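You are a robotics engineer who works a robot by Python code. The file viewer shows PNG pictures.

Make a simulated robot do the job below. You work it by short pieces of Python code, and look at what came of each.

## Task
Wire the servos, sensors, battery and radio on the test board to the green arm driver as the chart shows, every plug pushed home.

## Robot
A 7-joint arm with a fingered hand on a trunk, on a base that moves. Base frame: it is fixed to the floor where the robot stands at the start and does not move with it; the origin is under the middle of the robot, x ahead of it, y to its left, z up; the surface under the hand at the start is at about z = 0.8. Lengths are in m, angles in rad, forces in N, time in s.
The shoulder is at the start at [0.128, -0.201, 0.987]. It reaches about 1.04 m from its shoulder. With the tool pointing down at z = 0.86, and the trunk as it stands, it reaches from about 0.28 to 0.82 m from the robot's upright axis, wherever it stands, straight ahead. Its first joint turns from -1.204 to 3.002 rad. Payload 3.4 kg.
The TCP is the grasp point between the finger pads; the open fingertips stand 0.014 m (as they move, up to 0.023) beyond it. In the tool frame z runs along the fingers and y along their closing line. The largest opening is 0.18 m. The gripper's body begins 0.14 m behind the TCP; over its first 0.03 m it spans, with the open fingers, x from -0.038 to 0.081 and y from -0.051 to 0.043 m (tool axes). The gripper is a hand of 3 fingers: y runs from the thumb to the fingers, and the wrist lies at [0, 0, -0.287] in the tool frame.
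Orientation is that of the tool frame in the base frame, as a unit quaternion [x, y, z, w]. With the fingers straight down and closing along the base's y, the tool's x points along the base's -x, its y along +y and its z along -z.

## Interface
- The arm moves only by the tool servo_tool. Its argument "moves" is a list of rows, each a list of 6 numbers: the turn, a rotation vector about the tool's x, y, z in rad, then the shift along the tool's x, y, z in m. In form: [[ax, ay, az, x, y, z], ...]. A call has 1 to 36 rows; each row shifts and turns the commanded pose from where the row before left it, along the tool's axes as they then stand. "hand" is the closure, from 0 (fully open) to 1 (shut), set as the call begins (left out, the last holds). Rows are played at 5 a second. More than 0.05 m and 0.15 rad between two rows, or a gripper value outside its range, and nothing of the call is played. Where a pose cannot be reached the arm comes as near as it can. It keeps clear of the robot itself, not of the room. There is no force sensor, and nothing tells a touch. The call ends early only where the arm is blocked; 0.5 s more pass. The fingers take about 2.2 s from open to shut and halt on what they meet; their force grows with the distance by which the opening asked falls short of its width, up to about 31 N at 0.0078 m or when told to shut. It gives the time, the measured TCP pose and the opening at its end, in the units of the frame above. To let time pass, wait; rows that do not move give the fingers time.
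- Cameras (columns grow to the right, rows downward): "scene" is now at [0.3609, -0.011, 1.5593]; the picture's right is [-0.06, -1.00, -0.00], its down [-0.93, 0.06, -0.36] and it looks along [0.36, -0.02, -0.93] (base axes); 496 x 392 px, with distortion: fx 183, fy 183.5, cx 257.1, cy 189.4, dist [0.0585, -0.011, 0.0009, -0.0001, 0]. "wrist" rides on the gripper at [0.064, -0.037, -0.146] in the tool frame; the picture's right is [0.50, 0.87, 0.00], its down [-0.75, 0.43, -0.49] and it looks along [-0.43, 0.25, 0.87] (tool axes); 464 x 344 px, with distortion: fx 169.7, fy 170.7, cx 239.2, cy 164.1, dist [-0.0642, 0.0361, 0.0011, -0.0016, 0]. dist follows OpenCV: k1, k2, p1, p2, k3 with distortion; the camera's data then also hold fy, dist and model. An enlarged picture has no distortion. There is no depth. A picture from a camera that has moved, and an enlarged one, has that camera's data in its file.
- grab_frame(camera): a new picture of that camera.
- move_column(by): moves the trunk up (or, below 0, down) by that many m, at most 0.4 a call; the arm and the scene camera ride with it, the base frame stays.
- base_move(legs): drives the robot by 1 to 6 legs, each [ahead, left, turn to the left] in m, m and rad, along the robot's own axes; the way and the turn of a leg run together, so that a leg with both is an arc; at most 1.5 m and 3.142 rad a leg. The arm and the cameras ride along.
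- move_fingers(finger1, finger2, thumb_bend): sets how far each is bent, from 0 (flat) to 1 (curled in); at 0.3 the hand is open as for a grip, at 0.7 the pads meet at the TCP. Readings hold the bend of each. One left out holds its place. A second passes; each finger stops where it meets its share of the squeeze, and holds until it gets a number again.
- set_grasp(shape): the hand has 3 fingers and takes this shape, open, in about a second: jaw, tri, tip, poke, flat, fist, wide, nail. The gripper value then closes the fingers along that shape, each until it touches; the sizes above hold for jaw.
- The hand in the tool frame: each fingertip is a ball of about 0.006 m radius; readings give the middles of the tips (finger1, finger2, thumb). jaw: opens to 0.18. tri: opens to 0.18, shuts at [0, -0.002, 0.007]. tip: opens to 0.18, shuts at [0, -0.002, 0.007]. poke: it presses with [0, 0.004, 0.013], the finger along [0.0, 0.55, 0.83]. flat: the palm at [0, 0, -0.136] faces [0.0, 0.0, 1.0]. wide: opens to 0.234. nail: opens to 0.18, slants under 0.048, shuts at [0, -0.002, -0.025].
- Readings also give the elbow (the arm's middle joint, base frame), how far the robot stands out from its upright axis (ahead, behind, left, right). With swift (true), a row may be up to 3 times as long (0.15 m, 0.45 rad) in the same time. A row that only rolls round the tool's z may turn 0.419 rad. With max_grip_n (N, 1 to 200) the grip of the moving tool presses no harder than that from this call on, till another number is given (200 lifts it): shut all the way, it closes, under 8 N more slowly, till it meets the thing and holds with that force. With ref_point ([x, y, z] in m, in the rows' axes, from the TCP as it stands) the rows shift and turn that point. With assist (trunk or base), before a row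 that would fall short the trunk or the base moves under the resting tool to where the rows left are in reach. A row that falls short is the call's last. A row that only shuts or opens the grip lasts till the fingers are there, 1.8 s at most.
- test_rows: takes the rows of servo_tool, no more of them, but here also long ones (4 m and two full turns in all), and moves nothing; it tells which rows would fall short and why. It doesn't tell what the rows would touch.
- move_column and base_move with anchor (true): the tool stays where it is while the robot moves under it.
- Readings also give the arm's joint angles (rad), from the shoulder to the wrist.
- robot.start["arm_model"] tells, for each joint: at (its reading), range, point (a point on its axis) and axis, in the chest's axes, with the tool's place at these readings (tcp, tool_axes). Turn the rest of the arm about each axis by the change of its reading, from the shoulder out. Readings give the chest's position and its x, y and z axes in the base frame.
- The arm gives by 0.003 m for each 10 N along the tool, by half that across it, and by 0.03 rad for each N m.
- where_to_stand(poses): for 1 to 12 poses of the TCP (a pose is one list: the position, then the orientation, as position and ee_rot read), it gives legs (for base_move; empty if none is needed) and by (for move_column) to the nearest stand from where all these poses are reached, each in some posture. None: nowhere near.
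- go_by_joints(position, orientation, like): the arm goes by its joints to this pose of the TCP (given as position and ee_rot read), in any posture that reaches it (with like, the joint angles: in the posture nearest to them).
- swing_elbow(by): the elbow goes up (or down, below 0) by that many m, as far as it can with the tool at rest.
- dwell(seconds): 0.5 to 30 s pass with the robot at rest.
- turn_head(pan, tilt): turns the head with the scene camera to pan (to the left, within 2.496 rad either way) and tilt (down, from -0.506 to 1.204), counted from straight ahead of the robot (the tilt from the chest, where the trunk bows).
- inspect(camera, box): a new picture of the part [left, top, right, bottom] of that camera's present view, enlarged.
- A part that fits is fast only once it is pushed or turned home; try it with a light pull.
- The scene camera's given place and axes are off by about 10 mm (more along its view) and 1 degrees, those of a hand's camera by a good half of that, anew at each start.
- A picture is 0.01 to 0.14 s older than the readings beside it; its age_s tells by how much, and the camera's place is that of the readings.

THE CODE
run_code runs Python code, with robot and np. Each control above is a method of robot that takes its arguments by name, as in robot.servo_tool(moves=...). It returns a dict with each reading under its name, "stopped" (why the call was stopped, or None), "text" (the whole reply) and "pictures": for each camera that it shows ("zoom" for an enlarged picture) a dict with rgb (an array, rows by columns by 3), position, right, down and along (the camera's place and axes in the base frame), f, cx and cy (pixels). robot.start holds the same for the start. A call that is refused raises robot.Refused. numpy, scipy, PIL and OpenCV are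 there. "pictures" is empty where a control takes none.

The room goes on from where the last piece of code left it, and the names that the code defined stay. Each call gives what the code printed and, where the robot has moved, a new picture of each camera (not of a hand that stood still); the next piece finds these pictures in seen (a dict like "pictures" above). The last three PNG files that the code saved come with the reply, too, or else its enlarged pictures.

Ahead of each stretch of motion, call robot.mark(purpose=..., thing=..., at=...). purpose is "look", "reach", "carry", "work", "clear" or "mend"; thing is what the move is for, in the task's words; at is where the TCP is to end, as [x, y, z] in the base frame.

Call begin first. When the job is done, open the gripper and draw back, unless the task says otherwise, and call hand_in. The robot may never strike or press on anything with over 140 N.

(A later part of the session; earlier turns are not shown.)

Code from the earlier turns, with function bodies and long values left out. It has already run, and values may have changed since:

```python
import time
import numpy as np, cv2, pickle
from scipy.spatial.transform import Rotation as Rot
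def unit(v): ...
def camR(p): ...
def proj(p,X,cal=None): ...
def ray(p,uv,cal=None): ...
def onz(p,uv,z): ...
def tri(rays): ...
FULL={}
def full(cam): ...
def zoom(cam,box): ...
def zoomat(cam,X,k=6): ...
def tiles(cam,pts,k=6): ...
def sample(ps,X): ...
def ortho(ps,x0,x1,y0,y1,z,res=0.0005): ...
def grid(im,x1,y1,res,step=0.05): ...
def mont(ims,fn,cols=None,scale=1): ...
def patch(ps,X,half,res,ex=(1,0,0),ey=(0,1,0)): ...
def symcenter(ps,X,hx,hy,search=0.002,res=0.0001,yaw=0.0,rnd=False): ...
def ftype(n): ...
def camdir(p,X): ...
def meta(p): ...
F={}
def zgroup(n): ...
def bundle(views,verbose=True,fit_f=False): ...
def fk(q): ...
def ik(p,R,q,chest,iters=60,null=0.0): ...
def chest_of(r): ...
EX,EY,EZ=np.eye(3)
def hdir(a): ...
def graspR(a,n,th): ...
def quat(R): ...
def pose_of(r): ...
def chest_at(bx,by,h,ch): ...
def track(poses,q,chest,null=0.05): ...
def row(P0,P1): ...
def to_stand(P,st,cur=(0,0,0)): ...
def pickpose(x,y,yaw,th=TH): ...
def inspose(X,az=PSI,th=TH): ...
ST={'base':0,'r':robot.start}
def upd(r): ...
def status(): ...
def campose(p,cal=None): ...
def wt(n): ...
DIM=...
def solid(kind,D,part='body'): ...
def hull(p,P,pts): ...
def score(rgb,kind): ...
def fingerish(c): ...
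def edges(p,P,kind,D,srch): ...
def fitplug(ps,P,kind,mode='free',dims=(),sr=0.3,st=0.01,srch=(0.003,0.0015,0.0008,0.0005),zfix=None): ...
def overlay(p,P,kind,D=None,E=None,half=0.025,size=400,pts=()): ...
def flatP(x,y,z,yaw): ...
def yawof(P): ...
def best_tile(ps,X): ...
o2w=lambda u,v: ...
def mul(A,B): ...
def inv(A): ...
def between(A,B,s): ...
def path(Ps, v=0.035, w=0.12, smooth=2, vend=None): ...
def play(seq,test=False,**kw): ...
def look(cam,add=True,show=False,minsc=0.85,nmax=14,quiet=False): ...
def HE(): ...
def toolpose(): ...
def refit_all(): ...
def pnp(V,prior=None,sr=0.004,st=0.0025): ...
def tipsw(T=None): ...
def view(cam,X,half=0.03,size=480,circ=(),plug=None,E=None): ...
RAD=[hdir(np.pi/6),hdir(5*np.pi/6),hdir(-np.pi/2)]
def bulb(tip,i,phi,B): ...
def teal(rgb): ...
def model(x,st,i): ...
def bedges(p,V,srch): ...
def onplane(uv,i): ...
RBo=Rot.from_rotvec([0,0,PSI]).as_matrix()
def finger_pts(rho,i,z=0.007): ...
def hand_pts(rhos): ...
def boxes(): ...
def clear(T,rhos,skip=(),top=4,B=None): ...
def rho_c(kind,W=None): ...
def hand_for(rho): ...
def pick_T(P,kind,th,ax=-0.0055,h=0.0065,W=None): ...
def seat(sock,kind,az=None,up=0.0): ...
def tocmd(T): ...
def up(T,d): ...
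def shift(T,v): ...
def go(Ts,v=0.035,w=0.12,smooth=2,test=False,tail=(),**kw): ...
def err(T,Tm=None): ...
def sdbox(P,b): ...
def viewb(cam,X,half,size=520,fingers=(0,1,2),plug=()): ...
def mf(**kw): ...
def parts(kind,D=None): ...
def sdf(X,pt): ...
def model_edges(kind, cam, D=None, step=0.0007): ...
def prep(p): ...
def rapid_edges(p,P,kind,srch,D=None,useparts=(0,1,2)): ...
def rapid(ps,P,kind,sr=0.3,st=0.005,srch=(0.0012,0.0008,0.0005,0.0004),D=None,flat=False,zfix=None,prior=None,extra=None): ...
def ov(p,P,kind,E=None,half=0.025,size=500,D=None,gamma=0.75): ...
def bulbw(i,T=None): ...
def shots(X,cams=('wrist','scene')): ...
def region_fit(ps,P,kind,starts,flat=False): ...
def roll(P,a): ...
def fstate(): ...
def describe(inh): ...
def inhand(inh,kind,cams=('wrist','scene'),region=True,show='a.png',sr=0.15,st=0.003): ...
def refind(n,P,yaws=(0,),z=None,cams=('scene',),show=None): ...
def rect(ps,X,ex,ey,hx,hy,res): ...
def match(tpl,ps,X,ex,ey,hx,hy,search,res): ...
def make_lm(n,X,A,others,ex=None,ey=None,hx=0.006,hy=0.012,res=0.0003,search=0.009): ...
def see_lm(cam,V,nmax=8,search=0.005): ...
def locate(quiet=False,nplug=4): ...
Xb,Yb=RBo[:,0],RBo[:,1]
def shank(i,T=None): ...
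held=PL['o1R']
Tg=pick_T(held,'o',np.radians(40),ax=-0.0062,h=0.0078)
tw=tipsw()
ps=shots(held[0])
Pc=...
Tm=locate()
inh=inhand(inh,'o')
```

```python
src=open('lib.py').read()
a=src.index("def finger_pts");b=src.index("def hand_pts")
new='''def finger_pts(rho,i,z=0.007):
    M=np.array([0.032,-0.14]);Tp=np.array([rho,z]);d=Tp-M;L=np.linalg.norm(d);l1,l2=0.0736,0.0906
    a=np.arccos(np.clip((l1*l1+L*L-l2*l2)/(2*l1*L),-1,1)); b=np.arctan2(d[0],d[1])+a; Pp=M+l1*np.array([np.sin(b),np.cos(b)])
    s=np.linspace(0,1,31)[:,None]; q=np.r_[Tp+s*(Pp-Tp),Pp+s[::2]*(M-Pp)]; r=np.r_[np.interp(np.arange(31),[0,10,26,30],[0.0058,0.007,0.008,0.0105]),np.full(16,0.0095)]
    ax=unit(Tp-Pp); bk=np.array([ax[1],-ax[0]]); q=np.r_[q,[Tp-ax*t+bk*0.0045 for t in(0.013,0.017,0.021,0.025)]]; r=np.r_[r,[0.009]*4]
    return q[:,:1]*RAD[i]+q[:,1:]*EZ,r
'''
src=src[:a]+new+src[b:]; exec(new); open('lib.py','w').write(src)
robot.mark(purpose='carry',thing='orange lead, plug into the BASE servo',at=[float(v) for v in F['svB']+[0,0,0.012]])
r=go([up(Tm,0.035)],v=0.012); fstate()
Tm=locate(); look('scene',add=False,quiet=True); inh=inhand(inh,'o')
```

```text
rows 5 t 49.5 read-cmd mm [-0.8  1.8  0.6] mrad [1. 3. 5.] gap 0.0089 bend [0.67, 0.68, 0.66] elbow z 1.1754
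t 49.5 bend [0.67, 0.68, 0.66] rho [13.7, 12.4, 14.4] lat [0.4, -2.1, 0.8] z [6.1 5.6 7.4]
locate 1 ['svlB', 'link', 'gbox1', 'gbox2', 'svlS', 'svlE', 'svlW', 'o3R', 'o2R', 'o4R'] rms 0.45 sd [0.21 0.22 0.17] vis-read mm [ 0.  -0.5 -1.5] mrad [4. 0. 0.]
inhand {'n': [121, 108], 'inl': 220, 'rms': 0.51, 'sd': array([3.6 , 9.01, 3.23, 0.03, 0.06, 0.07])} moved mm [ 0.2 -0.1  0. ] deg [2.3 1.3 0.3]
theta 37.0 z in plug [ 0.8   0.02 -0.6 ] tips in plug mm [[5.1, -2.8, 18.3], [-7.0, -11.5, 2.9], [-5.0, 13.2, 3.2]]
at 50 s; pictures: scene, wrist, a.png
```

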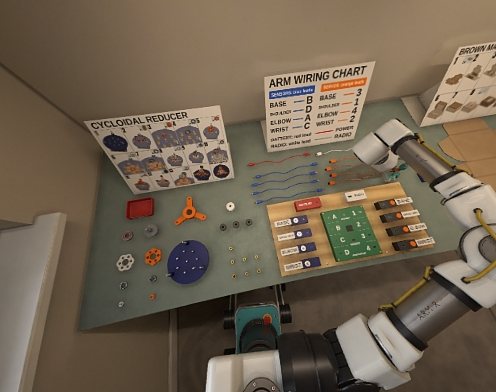

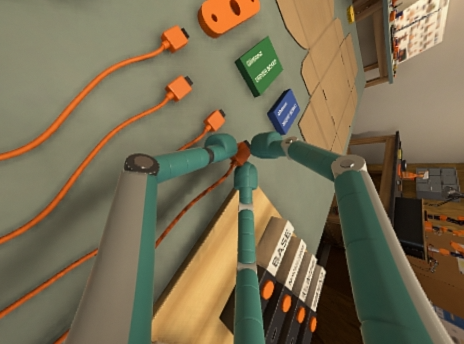

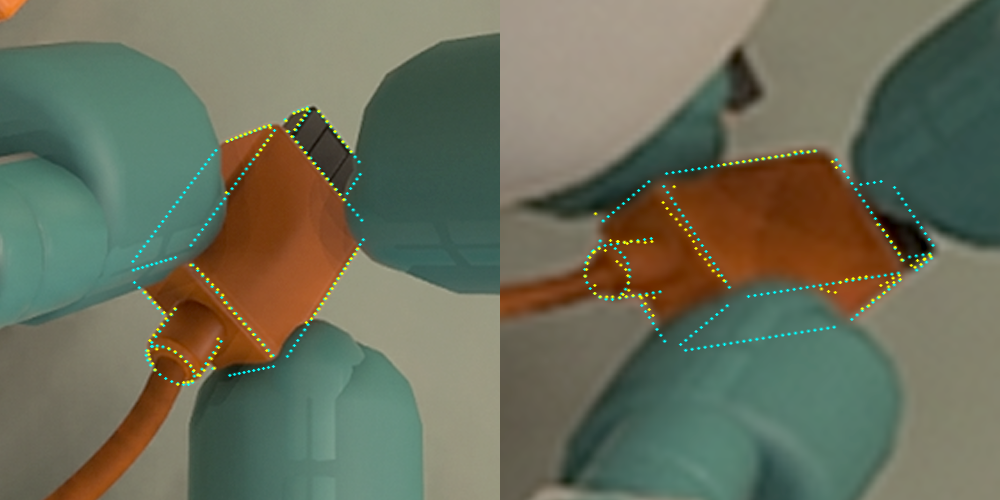

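```python
lib15=r'''
def rhos():
    t=np.array(ST['r']['fingertips']); return [float(t[i]@RAD[i]) for i in range(3)]
def pathclear(Ts,skip=(),rh=None):
    B=boxes(); seq=path([ST['tool']]+list(Ts),0.01,0.08); c=[(clear(T,rh or rhos(),skip,1,B)[0],i) for i,T in enumerate(seq)]; return min(c),len(seq)
def toolfor(P,inh): return mul(P,inv(inh))
def plugerr(inh,sock,kind,az=None):
    P=mul(ST['tool'],inh); D=DIM[kind]; S=seat(sock,kind,az); tip=P[0]+P[1][:,0]*(D['L']/2+D['tl']); fr=P[0]+P[1][:,0]*D['L']/2
    e=RBo.T@(tip-F[sock]); rv=RBo.T@Rot.from_matrix(P[1]@S[1].T).as_rotvec()
    print(sock,'tip off mm',(e[:2]*1e3).round(2),'tip h',round(e[2]*1e3,2),'face h',round((fr-F[sock])[2]*1e3,2),'tilt/yaw deg',np.degrees(rv).round(1)); return e,rv,(fr-F[sock])[2]
'''
exec(lib15); open('lib.py','a').write(lib15)
Ts=toolfor(seat('svB','o'),inh); print(clear(Ts,rhos()))
P0=mul(Tm,inh); P1=seat('svB','o',up=0.035); Pm=between(P0,P1,0.45); Pm=(np.r_[Pm[0][:2],0.885],Pm[1])
W=[toolfor(Pm,inh),toolfor(P1,inh),toolfor(seat('svB','o',up=0.018),inh)]
print(pathclear(W),go(W,test=True))
r=go(W,v=0.03,w=0.13); fstate(); status()
Tm=locate(); look('scene',add=False,quiet=True); inh=inhand(inh,'o'); plugerr(inh,'svB','o')
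mont([view('scene',np.array([0.54,-0.08,0.83]),0.16,700)],'b.png')
```

```text
[(-2.3, 'servoS', 'f1.48'), (-1.4, 'servoB', 'f1.0'), (9.8, 'svlabB', 'th.0'), (18.0, 'svlabS', 'f1.48')]
(((14.5, 'servoS', 'f1.47'), 30), 31) every row is in reach
rows 19 t 54.1 read-cmd mm [-2.5  1.6  1.9] mrad [-1.  0.  5.] gap 0.0083 bend [0.67, 0.68, 0.66] elbow z 0.8478
t 54.1 bend [0.67, 0.68, 0.66] rho [13.7, 12.4, 14.4] lat [0.4, -2.1, 0.8] z [6.1 5.6 7.4]
t 54.1 pos [0.4695, -0.1498, 0.8808] gap 0.0083 bend [0.67, 0.68, 0.66] q [0.187, 1.131, 1.016, 1.913, -1.756, 1.798, 1.075] elbow [0.0605, -0.1807, 0.8478] base [-0.0602, 0.3809, 0.004] chest [0.0517, 0.3727, 0.9931]
locate 11 [] rms 0.49 sd [0.07 0.05 0.11] vis-read mm [ 1.   0.9 -0.9] mrad [1. 0. 0.]
inhand {'n': [111, 62], 'inl': 139, 'rms': 0.8, 'sd': array([ 3.97,  3.74, 10.19,  0.07,  0.05,  0.07])} moved mm [0.1 0.1 0.6] deg [-0.7 -2.  -0.4]
theta 39.1 z in plug [ 0.78  0.03 -0.63] tips in plug mm [[5.7, -3.0, 17.5], [-6.9, -11.6, 2.4], [-5.1, 13.1, 2.9]]
svB tip off mm [-1.83  1.46] tip h 12.77 face h 19.76 tilt/yaw deg [0.7 2.3 0.8]
at 54 s; pictures: scene, wrist, a.png, b.png
```

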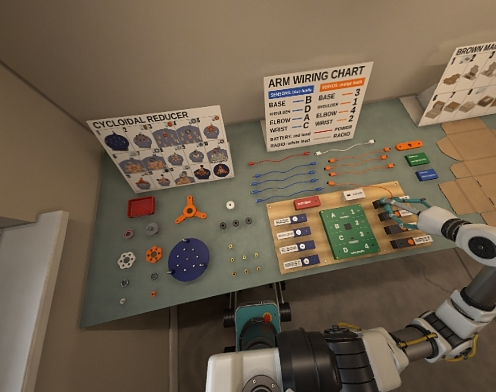

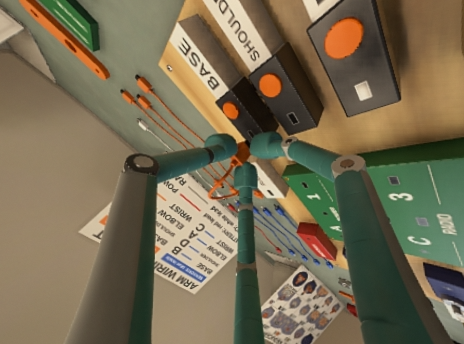

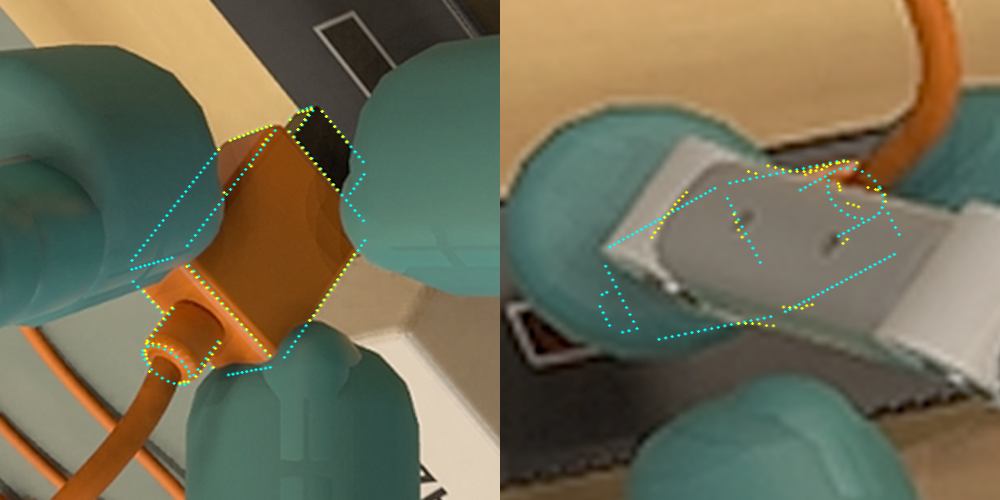

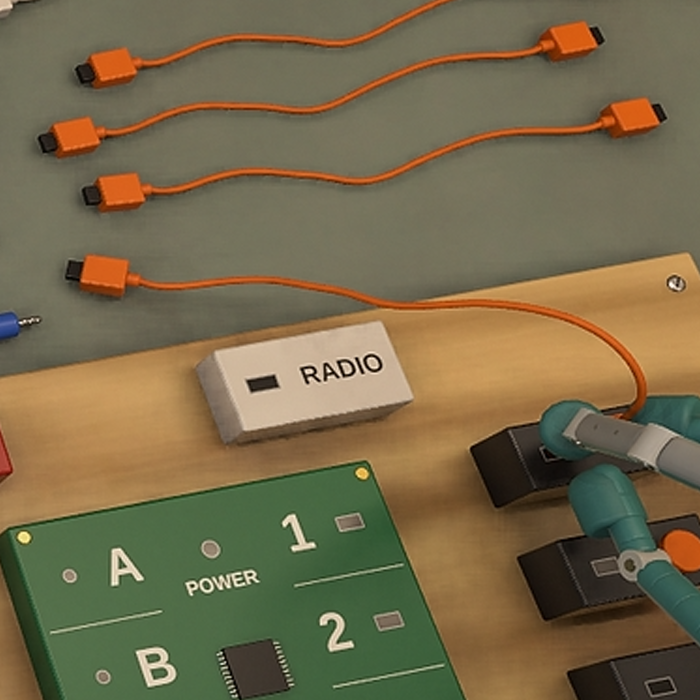

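```python
src=open('lib.py').read()
src=src.replace("""    if not M: return []
    X=np.array([m[0] for m in M]);Tg""","""    if M and 'occ' in p:
        Xw=np.array([m[0] for m in M])@P[1].T+P[0]; v=t-Xw; v/=np.linalg.norm(v,axis=1)[:,None]; d=p['occ'][0][None]-Xw[:,None]; al=(d*v[:,None]).sum(2)
        hid=((np.linalg.norm(d-al[...,None]*v[:,None],axis=2)<p['occ'][1][None]+0.0015)&(al>0)).any(1); M=[m for m,h in zip(M,hid) if not h]
    if not M: return []
    X=np.array([m[0] for m in M]);Tg""")
src=src.replace("""        z['tipsw']=V; out.append(z)""","""        z['tipsw']=V; out.append(z)
        if cam=='scene':
            Pp,Rr,lab=hand_pts([tp[i]@RAD[i] for i in range(3)]); k=np.array([('.' not in l) or 7<=int(l.split('.')[1])<47 for l in lab]); z['occ']=(Pp[k]@T[1].T+T[0],Rr[k]+0.001)""")
for a_,b_ in(("def rapid_edges","def rapid("),("def shots","def region_fit")): exec(src[src.index(a_):src.index(b_)])
open('lib.py','w').write(src)
lib16=r'''
def track_inh(inh,kind,cams=('wrist',),show='a.png',sr=0.05,sd=0.0004,half=0.025,quiet=False):
    P=mul(ST['tool'],inh); ps=shots(P[0],cams); v=unit(P[0]-campose(FULL['wrist'])[1])
    Pc,info,E=rapid(ps,P,kind,sr=sr,st=0.003,extra=lambda Q:np.array([(Q[0]-P[0])@v/sd*3])); new=mul(inv(ST['tool']),Pc); d=mul(inv(inh),new)
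    if not quiet: print('inh',info['n'],info['inl'],info['rms'],'moved mm',(d[0]*1e3).round(1),'deg',np.degrees(Rot.from_matrix(d[1]).as_rotvec()).round(1))
    ST['ims']=[ov(p,Pc,kind,e,half,450) for p,e in zip(ps,E)]
    if show: mont(ST['ims'],show)
    return new
'''
exec(lib16); open('lib.py','a').write(lib16)
inh=mul(inv(ST['tool']),mul(ST['tool'],inh)); inh=track_inh(inh,'o',('wrist','scene'),sd=0.002); describe(inh); plugerr(inh,'svB','o')
```

```text
inh [99, 6] 95 0.55 moved mm [-0.3  0.2  0.4] deg [-2.   0.2 -0.2]
theta 38.9 z in plug [ 0.78  0.05 -0.63] tips in plug mm [[5.9, -3.8, 17.0], [-6.6, -11.9, 1.6], [-4.9, 12.8, 2.9]]
svB tip off mm [-2.15  1.36] tip h 13.04 face h 20.04 tilt/yaw deg [1.  2.  2.8]
at 54 s; pictures: a.png
```

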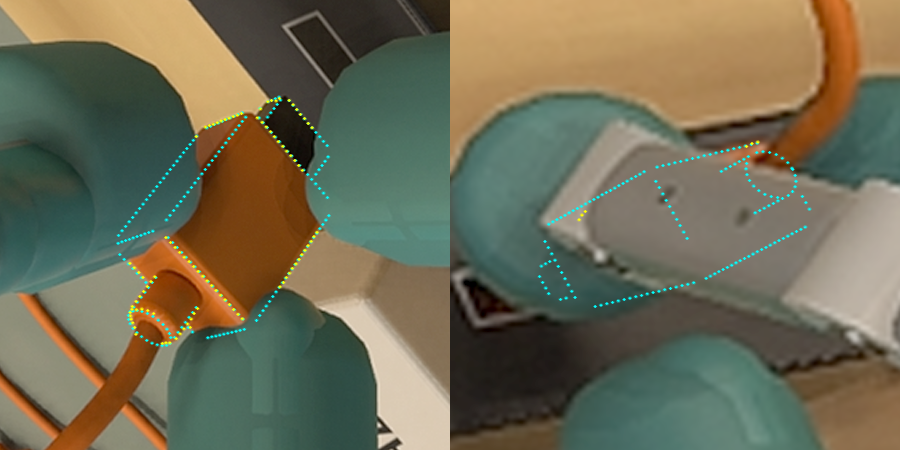

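```python
vr=unit(inh[0]-HE()[0]); inh=(inh[0]+vr*0.001,inh[1]); inh=track_inh(inh,'o',sd=0.0001); describe(inh); plugerr(inh,'svB','o')
def sockview(sock,kind,inh,half=0.02,size=450,az=None):
    return view('wrist',F[sock]+[0,0,0.006],half,size,(),[(mul(ST['tool'],inh),kind)])
T3=toolfor(seat('svB','o',up=0.0105),inh)
r=go([T3],v=0.005,w=0.03); fstate(); Tm=locate(); inh=track_inh(inh,'o'); plugerr(inh,'svB','o')
mont([ST['ims'][0],viewb('wrist',F['svB']+[0,0,0.004],0.018,450,fingers=())],'a.png')
```

```text
inh [118] 113 0.64 moved mm [-0. -0. -0.] deg [ 0.6 -0.2  0.3]
theta 39.1 z in plug [ 0.78  0.04 -0.63] tips in plug mm [[5.4, -3.3, 17.8], [-7.1, -11.5, 2.5], [-5.3, 13.2, 3.6]]
svB tip off mm [-1.46  1.64] tip h 12.5 face h 19.49 tilt/yaw deg [0.7 2.3 2.2]
rows 4 t 55.2 read-cmd mm [-1.7  2.9  1.6] mrad [3. 3. 6.] gap 0.0083 bend [0.67, 0.68, 0.66] elbow z 0.8278
t 55.2 bend [0.67, 0.68, 0.66] rho [13.7, 12.4, 14.4] lat [0.4, -2.1, 0.8] z [6.1 5.6 7.4]
locate 9 [] rms 0.51 sd [0.1  0.06 0.1 ] vis-read mm [ 0.6 -0.1 -1.2] mrad [ 0. -2. -2.]
inh [105] 104 0.59 moved mm [-0.5  0.3 -0.5] deg [ 0.3 -0.3  0.3]
svB tip off mm [ 0.86 -0.15] tip h 3.41 face h 10.41 tilt/yaw deg [-0.1  0.3 -0.3]
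at 56 s; pictures: scene, wrist, a.png
```

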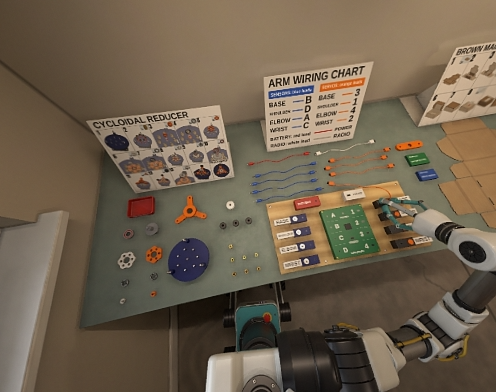

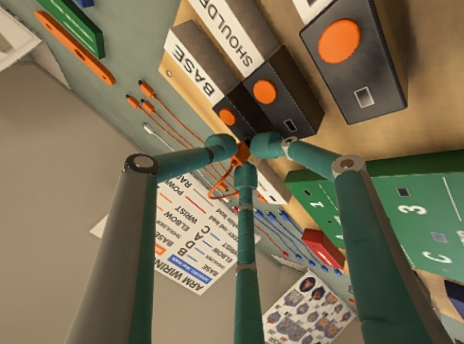

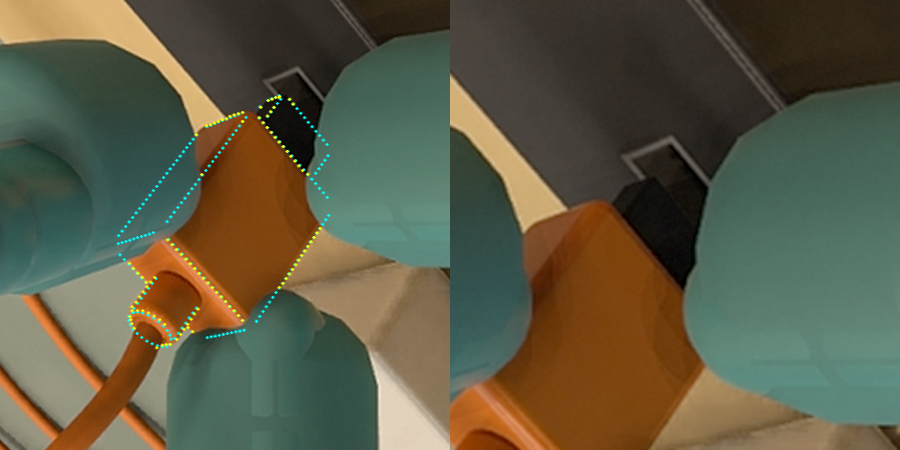

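```python
robot.mark(purpose='work',thing='orange lead: push its plug home in the BASE servo',at=[float(v) for v in toolfor(seat('svB','o'),inh)[0]])
TS=lambda u:toolfor(seat('svB','o',up=u),inh)
r=go([TS(0.009)],tail=[TS(0.0075),TS(0.006),TS(0.004)]); fstate(); Tm=locate(); err(TS(0.004)); inh2=track_inh(inh,'o'); plugerr(inh2,'svB','o')
mont([ST['ims'][0],viewb('wrist',F['svB']+[0,0,0.004],0.018,450,fingers=())],'a.png')
```

```text
rows 4 t 56.8 read-cmd mm [-1.7  3.4  2.7] mrad [ 0. -3. -3.] gap 0.0084 bend [0.67, 0.68, 0.66] elbow z 0.8219
t 56.8 bend [0.67, 0.68, 0.66] rho [13.7, 12.4, 14.4] lat [0.4, -2.1, 0.8] z [6.1 5.6 7.4]
locate 10 [] rms 0.48 sd [0.08 0.06 0.1 ] vis-read mm [ 0.8 -0.8 -1.2] mrad [ 1. -0.  2.]
tool-aim mm [ 0.18 -0.06  1.12] mrad [-2. -4. -5.]
inh [117] 102 0.79 moved mm [-0.1 -0.3  0. ] deg [-1.   2.6  0.1]
svB tip off mm [0.97 0.07] tip h -1.67 face h 5.32 tilt/yaw deg [-0.2 -2.8  0.7]
at 57 s; pictures: scene, wrist, a.png
```

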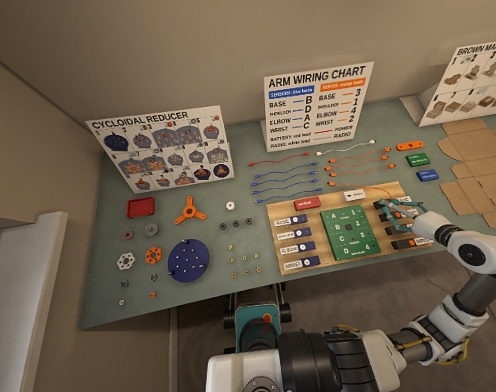

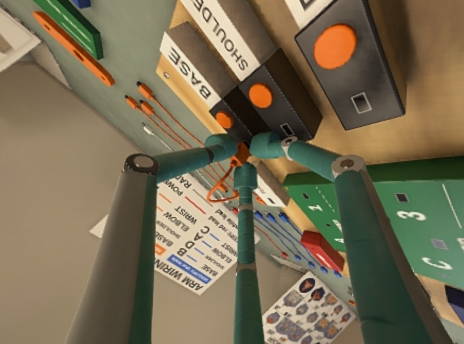

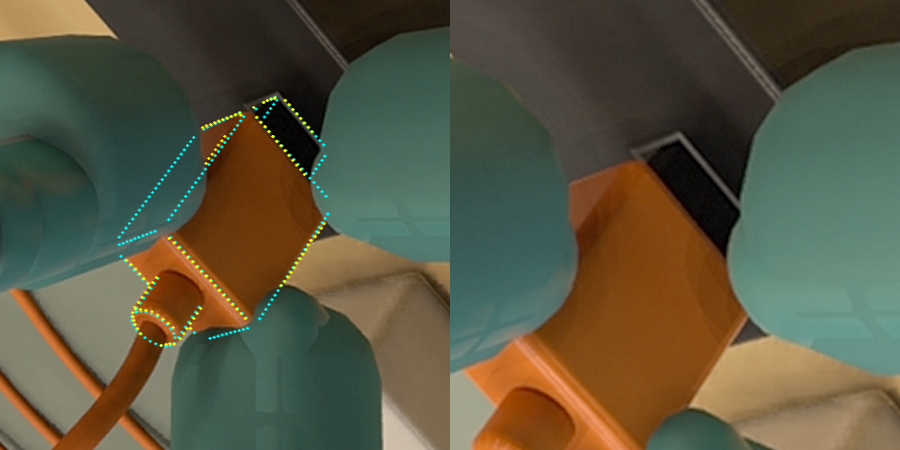

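```python
src=open('lib.py').read()
src=src.replace("E=[rapid_edges(p,mk(x),kind,s,D) for p in ps]","E=[rapid_edges(p,mk(x),kind,s,D,ST.get('parts',(0,1,2))) for p in ps]"); exec(src[src.index("def rapid("):src.index("def ov(")]); open('lib.py','w').write(src)
ST['parts']=(0,2); inh2=track_inh(inh,'o'); plugerr(inh2,'svB','o')
C=ST['cmd']; r=play([up(C,-0.0015*k) for k in (1,2,3,4)]); fstate(); Tm=locate(); err(TS(-0.002)); inh2=track_inh(inh2,'o'); plugerr(inh2,'svB','o')
mont([ST['ims'][0],viewb('wrist',F['svB']+[0,0,0.004],0.018,450,fingers=())],'a.png')
```

```text
inh [103] 87 0.78 moved mm [-0.1 -0.3  0. ] deg [-1.2  2.6 -0.1]
svB tip off mm [0.99 0.15] tip h -1.68 face h 5.31 tilt/yaw deg [-0.  -2.9  0.9]
rows 4 t 57.8 read-cmd mm [-2.7  2.6  5.8] mrad [ 1. -5. -4.] gap 0.0084 bend [0.67, 0.68, 0.66] elbow z 0.8236
t 57.8 bend [0.67, 0.68, 0.66] rho [13.7, 12.4, 14.4] lat [0.4, -2.1, 0.8] z [6.1 5.6 7.4]
locate 10 [] rms 0.64 sd [0.07 0.06 0.12] vis-read mm [ 1.1  0.2 -1. ] mrad [ 0. -2.  3.]
tool-aim mm [-0.53  0.09  4.42] mrad [-2. -7. -6.]
inh [85] 77 0.34 moved mm [ 0.3 -0.3  0.3] deg [ 0.4 -7.3 -0.3]
svB tip off mm [-2.06  0.75] tip h -4.62 face h 2.36 tilt/yaw deg [0.2 4.2 0.4]
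at 58 s; pictures: scene, wrist, a.png
```

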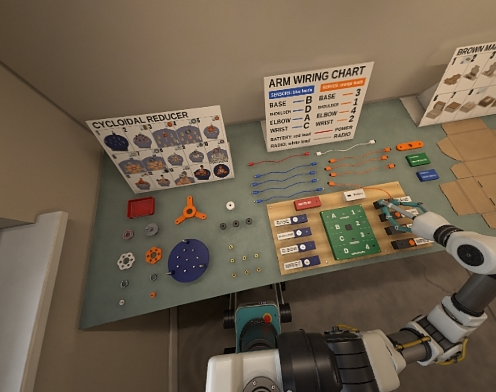

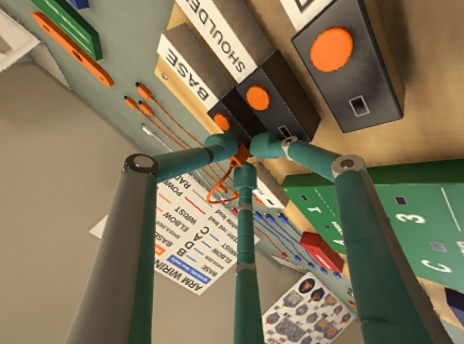

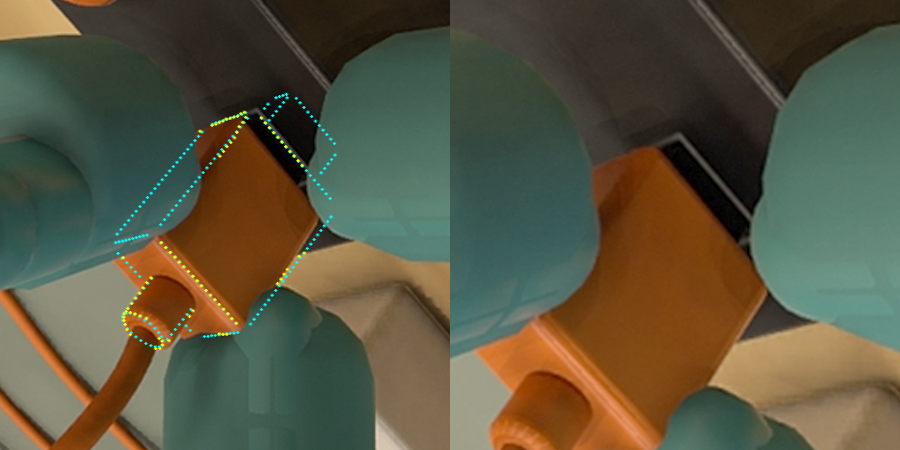

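```python
lib17=r'''
def edge_score(ps,P,kind):
    s=0
    for p in ps:
        for m,fl,ip,e,nr,ppm in rapid_edges(p,P,kind,0.0004,None,ST.get('parts',(0,1,2))):
            d=(proj(p,P[1]@m+P[0])-e)@nr; s+=(1 if fl else .6)*np.exp(-0.5*(d/np.hypot(0.6,0.0001*ppm))**2)
    return s
def multi(ps,P,kind,rots=(0.09,0.09,0.06),extra=None,sr=0.15,st=0.003):
    starts=[P]; piv=P[0]-P[1][:,0]*0.005
    for i,a in enumerate(rots):
        for sg in((-1,1) if a else ()):
            dR=Rot.from_rotvec(P[1][:,i]*a*sg).as_matrix(); starts.append((piv+dR@(P[0]-piv),dR@P[1]))
    out=[]
    for k,S in enumerate(starts+[P]):
        Pc,info,E=rapid(ps,S,kind,sr=sr,st=st,prior=P,extra=extra,srch=(0.0012,0.0008,0.0005,0.0004) if k<len(starts) else (0.0025,0.002,0.0012,0.0008,0.0005,0.0004)); out.append((edge_score(ps,Pc,kind),Pc,info,E))
    out.sort(key=lambda a:-a[0]); return out
def track_inh(inh,kind,cams=('wrist',),show='a.png',sd=0.0003,half=0.022,quiet=False,rots=(0.09,0.09,0.06)):
    P=mul(ST['tool'],inh); ps=shots(P[0],cams); v=unit(P[0]-campose(FULL['wrist'])[1]); piv=np.array([-0.005,0,0.002])
    o=multi(ps,P,kind,rots,extra=lambda Q:np.full(16,(Q[0]+Q[1]@piv-P[0]-P[1]@piv)@v/sd/4)); sc,Pc,info,E=o[0]
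    new=mul(inv(ST['tool']),Pc); d=mul(inv(inh),new)
    if not quiet: print('inh',info['n'],'scores',[round(a[0]) for a in o[:4]],'moved mm',(d[0]*1e3).round(1),'deg',np.degrees(Rot.from_matrix(d[1]).as_rotvec()).round(1))
    ST['ims']=[ov(p,Pc,kind,e,half,450) for p,e in zip(ps,E)]; ST['score']=sc
    if show: mont(ST['ims'],show)
    return new
'''
exec(lib17); open('lib.py','a').write(lib17)
t0=time.time(); inh2=track_inh(inh,'o'); print(time.time()-t0); plugerr(inh2,'svB','o'); describe(inh2); print(clear(Tm,rhos()),tipsw()-F['svB'])
look('scene',add=False,quiet=True)
mont([ST['ims'][0],viewb('scene',F['svB']+[-0.01,0,0.004],0.04,450,fingers=())],'a.png')
```

```text
inh [87] scores [54, 54, 54, 54] moved mm [ 0.  -0.6  0.4] deg [-1.1 -4.4 -0.1]
4.64175271987915
svB tip off mm [-2.08  0.61] tip h -4.49 face h 2.49 tilt/yaw deg [-0.   4.   0.8]
theta 43.8 z in plug [ 0.72  0.05 -0.69] tips in plug mm [[7.4, -3.3, 17.3], [-6.4, -11.3, 3.0], [-4.4, 13.4, 4.2]]
[(-1.8, 'servoS', 'f1.47'), (0.1, 'servoB', 'f1.0'), (11.9, 'svlabB', 'th.0'), (19.6, 'svlabS', 'f1.48')] [[-0.019   0.0016  0.0062]
 [-0.0049  0.0114  0.019 ]
 [-0.0032 -0.0132  0.0171]]
at 58 s; pictures: a.png
```

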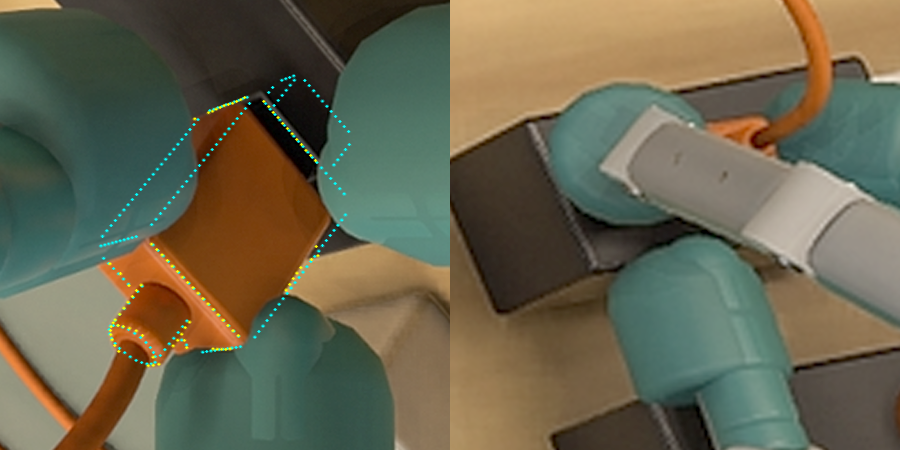

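```python
src=open('lib.py').read()
old=src[src.index("    g=np.linalg.norm(acc[:,8:]-acc[:,:-8],axis=2)"):src.index("def rapid(")]
new='''    g=np.linalg.norm(acc[:,8:]-acc[:,:-8],axis=2); tt=ts[4:-4]; out=[]
    if 'sc'+kind not in p: p['sc'+kind]=score(p['rgb'],kind)
    fd=cv2.dilate(p['fing'],np.ones((5,5),np.uint8)); ed=max(2.5,0.0005*ppm)
    NO=proj(p,(X+np.array([m[4] for m in M])*1e-4)@P[1].T+P[0])-uv; sg=np.where((NO*nr).sum(1)>=0,1.,-1.); fl=np.array([m[2] for m in M])==1; ip=np.array([m[3] for m in M])
    def samp(img,o):
        q=(uv[:,None]+(tt[None,:]+o*sg[:,None])[...,None]*nr[:,None]).astype(np.float32); return cv2.remap(img,q[...,0],q[...,1],cv2.INTER_LINEAR,borderMode=cv2.BORDER_REPLICATE)
    si,so=samp(p['sc'+kind],-ed),samp(p['sc'+kind],ed); ff=p['fing'].astype(np.float32); fi,fo=samp(ff,-ed),samp(ff,ed); ok=(fi<.5)&(fo<.5)
    if kind!='w':
        body=(ip!=1)[:,None]; ok&=np.where(body,np.where(fl[:,None],(si>.4)&((so<.5)|(ip==2)[:,None]),(si>.3)&(so>.3)),si<.5)
        if kind=='o': ok&=body|(samp(p['blur'].max(2),-ed)<85)
    for i,m in enumerate(M):
        if tl[i]<0.3e-4*ppm or not(k+2<uv[i,0]<W-k-3 and k+2<uv[i,1]<H-k-3): continue
        gi=g[i]*(1-0.35*(tt/k)**2)*ok[i]; j=gi.argmax()
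        if j==0 or j==len(tt)-1 or gi[j]<(7 if m[2] else 5) or not(ok[i,j-1] and ok[i,j+1]): continue
        c=np.clip(uv[i].round().astype(int),0,[W-1,H-1])
        if fd[c[1],c[0]]: continue
        out.append((m[0],m[2],m[3],uv[i]+nr[i]*tt[j],nr[i],ppm))
    return out
'''
src=src.replace(old,new); exec(src[src.index("def rapid_edges"):src.index("def rapid(")]); open('lib.py','w').write(src)
inh2=track_inh(inh,'o'); plugerr(inh2,'svB','o'); describe(inh2)
```

```text
inh [96] scores [53, 52, 52, 51] moved mm [-0.9 -0.5 -0.6] deg [ 0.2  4.8 -0.6]
svB tip off mm [1.66 0.65] tip h -3.49 face h 3.49 tilt/yaw deg [ 0.4 -5.2 -0.6]
theta 34.6 z in plug [ 0.82  0.04 -0.57] tips in plug mm [[5.4, -2.9, 19.4], [-5.9, -11.4, 3.3], [-4.3, 13.4, 4.3]]
at 58 s; pictures: a.png
```

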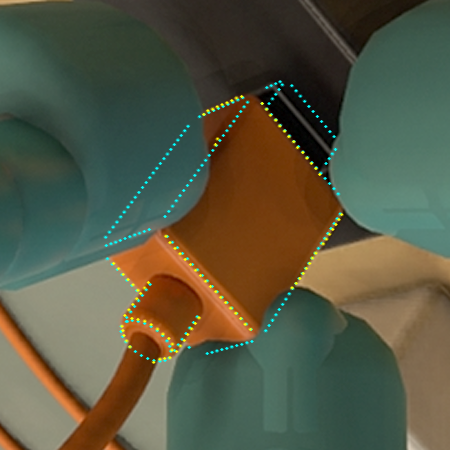

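```python
zf0=zoom('wrist',[200,120,280,180])
C=ST['cmd']; r=play([shift(C,Xb*0.0016),shift(C,Xb*0.0018-EZ*0.001),shift(C,Xb*0.0018-EZ*0.002)]); fstate(); Tm=locate(); err(TS(-0.004)); inh2=track_inh(inh2,'o'); plugerr(inh2,'svB','o'); describe(inh2)
zf1=zoom('wrist',[200,120,280,180]); mont([ST['ims'][0],zf0['rgb'],zf1['rgb']],'a.png')
```

```text
rows 3 t 58.8 read-cmd mm [-3.8  2.8  5.9] mrad [-1. -8. -3.] gap 0.0084 bend [0.67, 0.67, 0.66] elbow z 0.8197
t 58.8 bend [0.67, 0.67, 0.66] rho [13.5, 13.0, 14.4] lat [-0.9, -0.8, 0.8] z [6.1 5.3 7.4]
locate 9 [] rms 0.43 sd [0.07 0.06 0.14] vis-read mm [ 1.8 -0.1 -1.6] mrad [ 2. -1.  1.]
tool-aim mm [0.91 0.22 3.94] mrad [-2. -9. -6.]
inh [102] scores [61, 61, 60, 60] moved mm [-1.3  0.   0. ] deg [ 0.2 -1.4 -2.4]
svB tip off mm [2.57 1.26] tip h -4.68 face h 2.29 tilt/yaw deg [ 2.8 -3.9 -0.7]
theta 36.3 z in plug [ 0.81  0.07 -0.59] tips in plug mm [[7.1, -1.3, 19.2], [-5.1, -11.3, 2.4], [-3.4, 13.2, 4.3]]
at 59 s; pictures: scene, wrist, a.png
```

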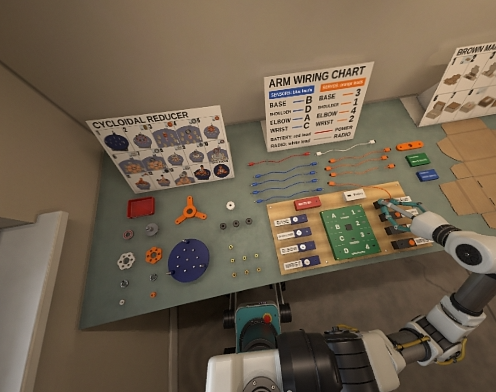

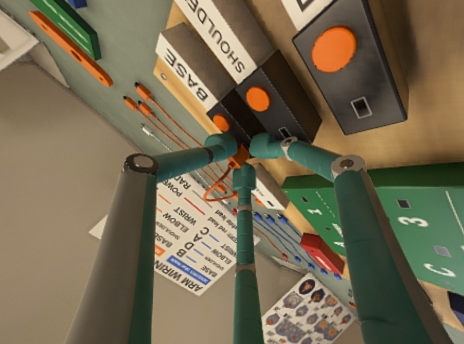

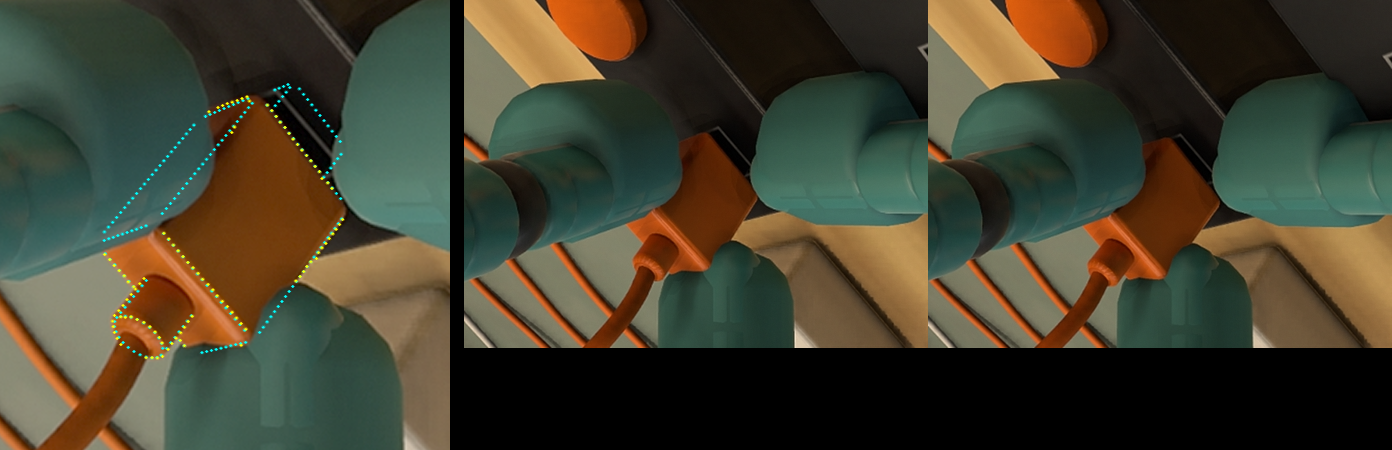

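```python
look('scene',add=False,quiet=True)
i3=track_inh(inh2,'o',sd=0.01); plugerr(i3,'svB','o'); describe(i3)
i4=track_inh(inh2,'o',('wrist','scene'),sd=0.01); plugerr(i4,'svB','o'); describe(i4)
mont(ST['ims']+[viewb('scene',F['svB']+[0,0,0.02],0.02,450,fingers=())],'a.png')
```

```text
inh [96] scores [64, 55, 55, 55] moved mm [-2.   1.1  2.5] deg [-0.   1.9 -0.5]
svB tip off mm [0.48 0.24] tip h -2.87 face h 4.08 tilt/yaw deg [ 3.3 -5.8 -0.7]
theta 34.5 z in plug [ 0.82  0.08 -0.56] tips in plug mm [[8.6, -2.4, 17.0], [-3.0, -12.5, -0.2], [-1.6, 12.1, 1.7]]
inh [97, 28] scores [85, 72, 71, 70] moved mm [-0.8  0.4  1. ] deg [-0.4  0.8 -0.1]
svB tip off mm [1.75 0.83] tip h -3.98 face h 2.99 tilt/yaw deg [ 2.9 -4.7 -0.3]
theta 35.5 z in plug [ 0.81  0.08 -0.58] tips in plug mm [[7.7, -1.9, 18.3], [-4.4, -11.8, 1.3], [-2.7, 12.7, 3.3]]
at 59 s; pictures: a.png
```

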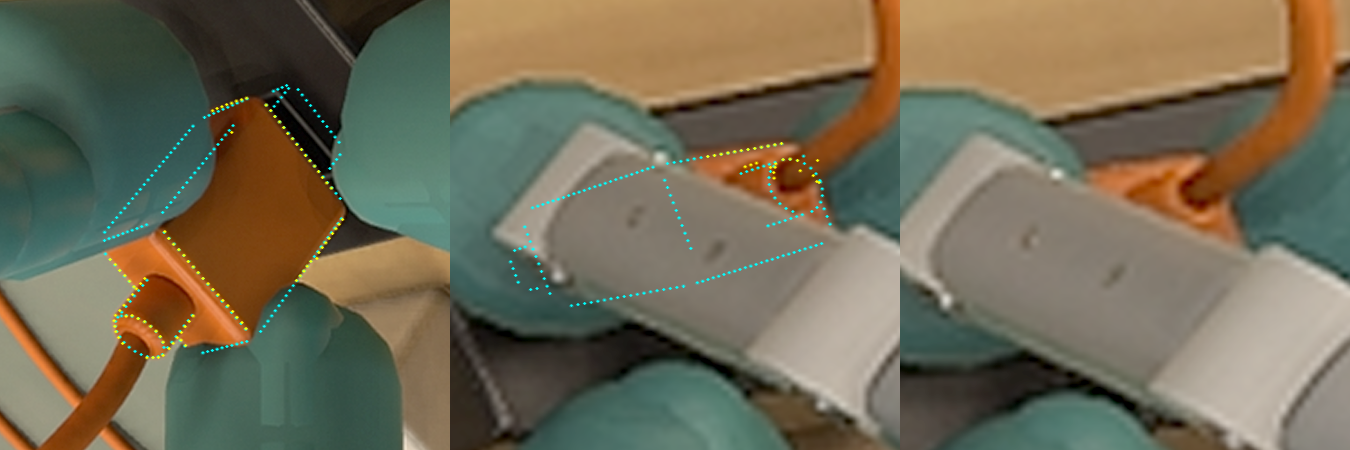

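```python
def bright(cam,X,half=0.008,size=700,g=0.45,marks=()):
    R,t=campose(FULL[cam]); d=(X-t)@R[:,2]; acc=0
    for k in range(4):
        p=zoomat(cam,X,6); acc=acc+p['rgb'].astype(np.float32)/4
    ppm=p['f']/d; c=proj(p,X); k=size/(2*half*ppm); M=np.array([[k,0,size/2-k*c[0]],[0,k,size/2-k*c[1]]]); im=cv2.warpAffine(acc,M,(size,size),flags=cv2.INTER_CUBIC)
    im=np.clip(255*(np.clip(im,0,255)/120.)**g,0,255).astype(np.uint8)
    for poly in marks: cv2.polylines(im,[(proj(p,np.array(poly))@M[:,:2].T+M[:,2]).round().astype(np.int32)],True,(0,255,255),1)
    return im
rectw=lambda s,a,b:[F[s]+RBo@np.array([i*a,j*b,0]) for i,j in((1,1),(1,-1),(-1,-1),(-1,1))]
z=zoomat('wrist',F['svE'],4); pa=patch([z],F['svE'],0.009,0.00003,Xb,Yb)[0]
mont([bright('wrist',F['svB']+[0,0,0.002],0.011,600,marks=[rectw('svB',0.00225,0.0045)]),pa],'a.png')
```

```text
at 59 s; pictures: a.png
```

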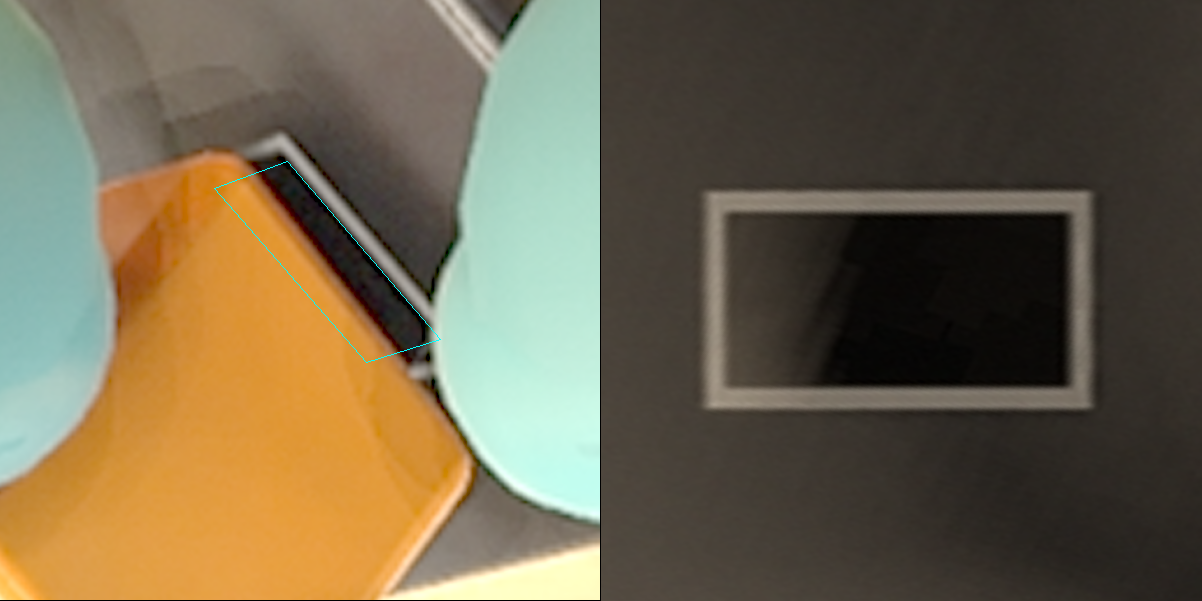

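```python
r=play([ST['cmd']]*2,hand=hand_for(0.0125)); fstate(); Tm=locate(); err(TS(-0.004)); look('scene',add=False,quiet=True)
i5=track_inh(i4,'o',('wrist','scene'),sd=0.003); plugerr(i5,'svB','o'); describe(i5)
mont(ST['ims']+[bright('wrist',F['svB']+[0,0,0.006],0.018,450,g=0.7,marks=[rectw('svB',0.00225,0.0045)])],'a.png')
```

```text
rows 2 t 60.0 read-cmd mm [-1.9  1.   1.6] mrad [ 2.  2. -5.] gap 0.0175 bend [0.72, 0.68, 0.66] elbow z 0.8172
t 60.0 bend [0.72, 0.68, 0.66] rho [2.2, 13.1, 12.3] lat [-0.7, -3.4, -0.2] z [2.4 5.7 6. ]
locate 10 [] rms 0.57 sd [0.07 0.06 0.11] vis-read mm [-0.1  1.5 -0.8] mrad [ 1. -3.  3.]
tool-aim mm [ 0.9  -0.02  0.47] mrad [-0. -2. -6.]
inh [72, 21] scores [43, 34, 29, 27] moved mm [-3.2 -1.6  2.6] deg [  1.7 -11.3   5.1]
svB tip off mm [-4.66  0.62] tip h -4.37 face h 2.57 tilt/yaw deg [-2.   7.1 -1.9]
theta 46.5 z in plug [ 0.69 -0.01 -0.73] tips in plug mm [[3.1, 0.7, 8.2], [-0.5, -11.8, 0.4], [0.7, 11.9, 0.9]]
at 60 s; pictures: scene, wrist, a.png
```

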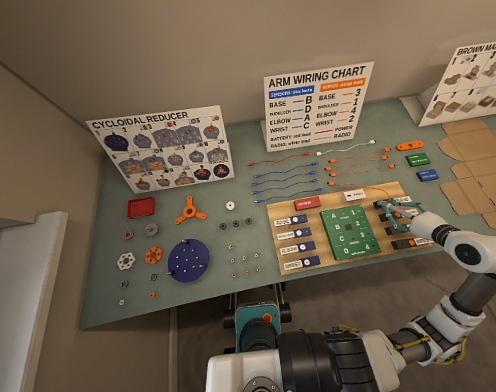

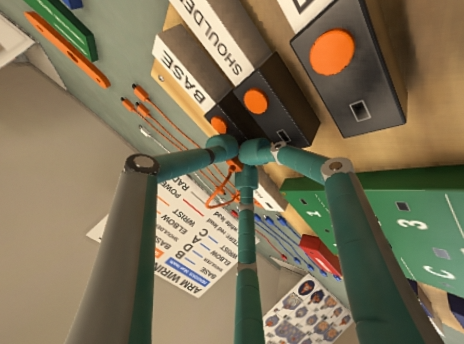

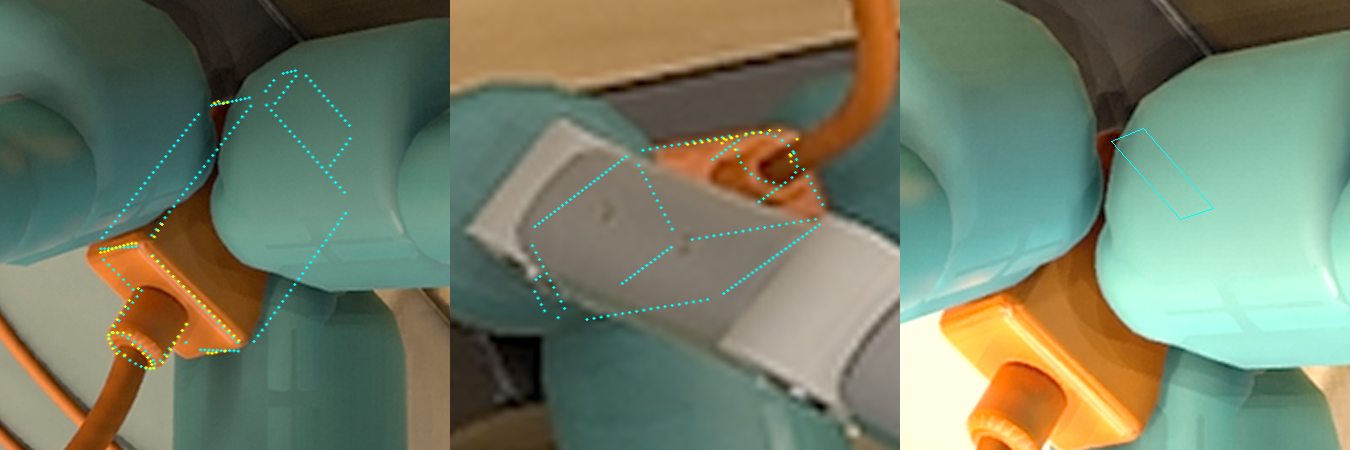

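```python
lib18=r'''
def seated(sock,kind,cams=('wrist',),hs=(0,0.002,0.004),az=None,show='a.png',sg=0.0003,ang=0.06,quiet=False,half=0.022,P=None):
    ST['parts']=(0,2); D=DIM[kind]; S0_=seat(sock,kind,az); ps=shots(S0_[0],cams); out=[]
    def ex(Q):
        a=Q[1][:,0]; c=Q[0]+a*(F[sock][2]-Q[0][2])/a[2]; return np.r_[np.repeat((c-F[sock])[:2]/sg/3,9),np.repeat(Rot.from_matrix(Q[1]@S0_[1].T).as_rotvec()/ang/2,4)]
    for S in [seat(sock,kind,az,h) for h in hs]+([P] if P else []):
        Pc,info,E=rapid(ps,S,kind,extra=ex,srch=(0.002,0.0012,0.0008,0.0005,0.0004),st=0.01); out.append((edge_score(ps,Pc,kind),Pc,info,E))
    out.sort(key=lambda a:-a[0]); sc,Pc,info,E=out[0]; a=Pc[1][:,0]; h=(Pc[0]+a*D['L']/2-F[sock])[2]; c=Pc[0]+a*(F[sock][2]-Pc[0][2])/a[2]
    if not quiet: print(sock,'seated: face h mm',round(h*1e3,2),'off',(RBo.T@(c-F[sock])*1e3)[:2].round(2),'tilt/yaw',np.degrees(RBo.T@Rot.from_matrix(Pc[1]@S0_[1].T).as_rotvec()).round(1),info['n'],'scores',[(round(o[0]),round((o[1][0][2]-S0_[0][2])*1e3,1)) for o in out])
    ST['ims']=[ov(p,Pc,kind,e,half,450) for p,e in zip(ps,E)]
    if show: mont(ST['ims'],show)
    return Pc,h
'''
exec(lib18); open('lib.py','a').write(lib18)
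seated('svB','o'); im0=ST['ims'][0]; z_before=Tm[0][2]
C=ST['cmd']; r=play([up(C,-0.00125*k) for k in (1,2,3,4)]); fstate(); Tm=locate(); print('hand went down',(z_before-Tm[0][2])*1e3)
Pc,h=seated('svB','o'); describe(mul(inv(Tm),Pc)); mont([im0,ST['ims'][0]],'a.png')
```

```text
svB seated: face h mm 3.12 off [-0.15  0.54] tilt/yaw [-1.7 -2.8  0.6] [71] scores [(41, np.float64(3.1)), (40, np.float64(3.1)), (36, np.float64(3.2))]
rows 4 t 61.9 read-cmd mm [-2.4  2.9  5.3] mrad [ 1. -5.  2.] gap 0.0178 bend [0.72, 0.67, 0.66] elbow z 0.8148
t 61.9 bend [0.72, 0.67, 0.66] rho [1.7, 13.2, 14.2] lat [2.2, 0.5, 0.7] z [2.2 4.9 6.3]
locate 10 [] rms 0.49 sd [0.07 0.06 0.11] vis-read mm [ 0.5 -0.7 -1. ] mrad [-0. -1. -2.]
hand went down 1.501387032229351
svB seated: face h mm 2.11 off [ 0.24 -0.12] tilt/yaw [ 1.7  2.  -2. ] [61] scores [(37, np.float64(2.1)), (36, np.float64(2.2)), (34, np.float64(2.5))]
theta 41.9 z in plug [ 0.74  0.04 -0.67] tips in plug mm [[3.0, -3.2, 11.1], [-1.3, -10.9, 1.8], [1.3, 12.7, 4.0]]
at 62 s; pictures: scene, wrist, a.png
```

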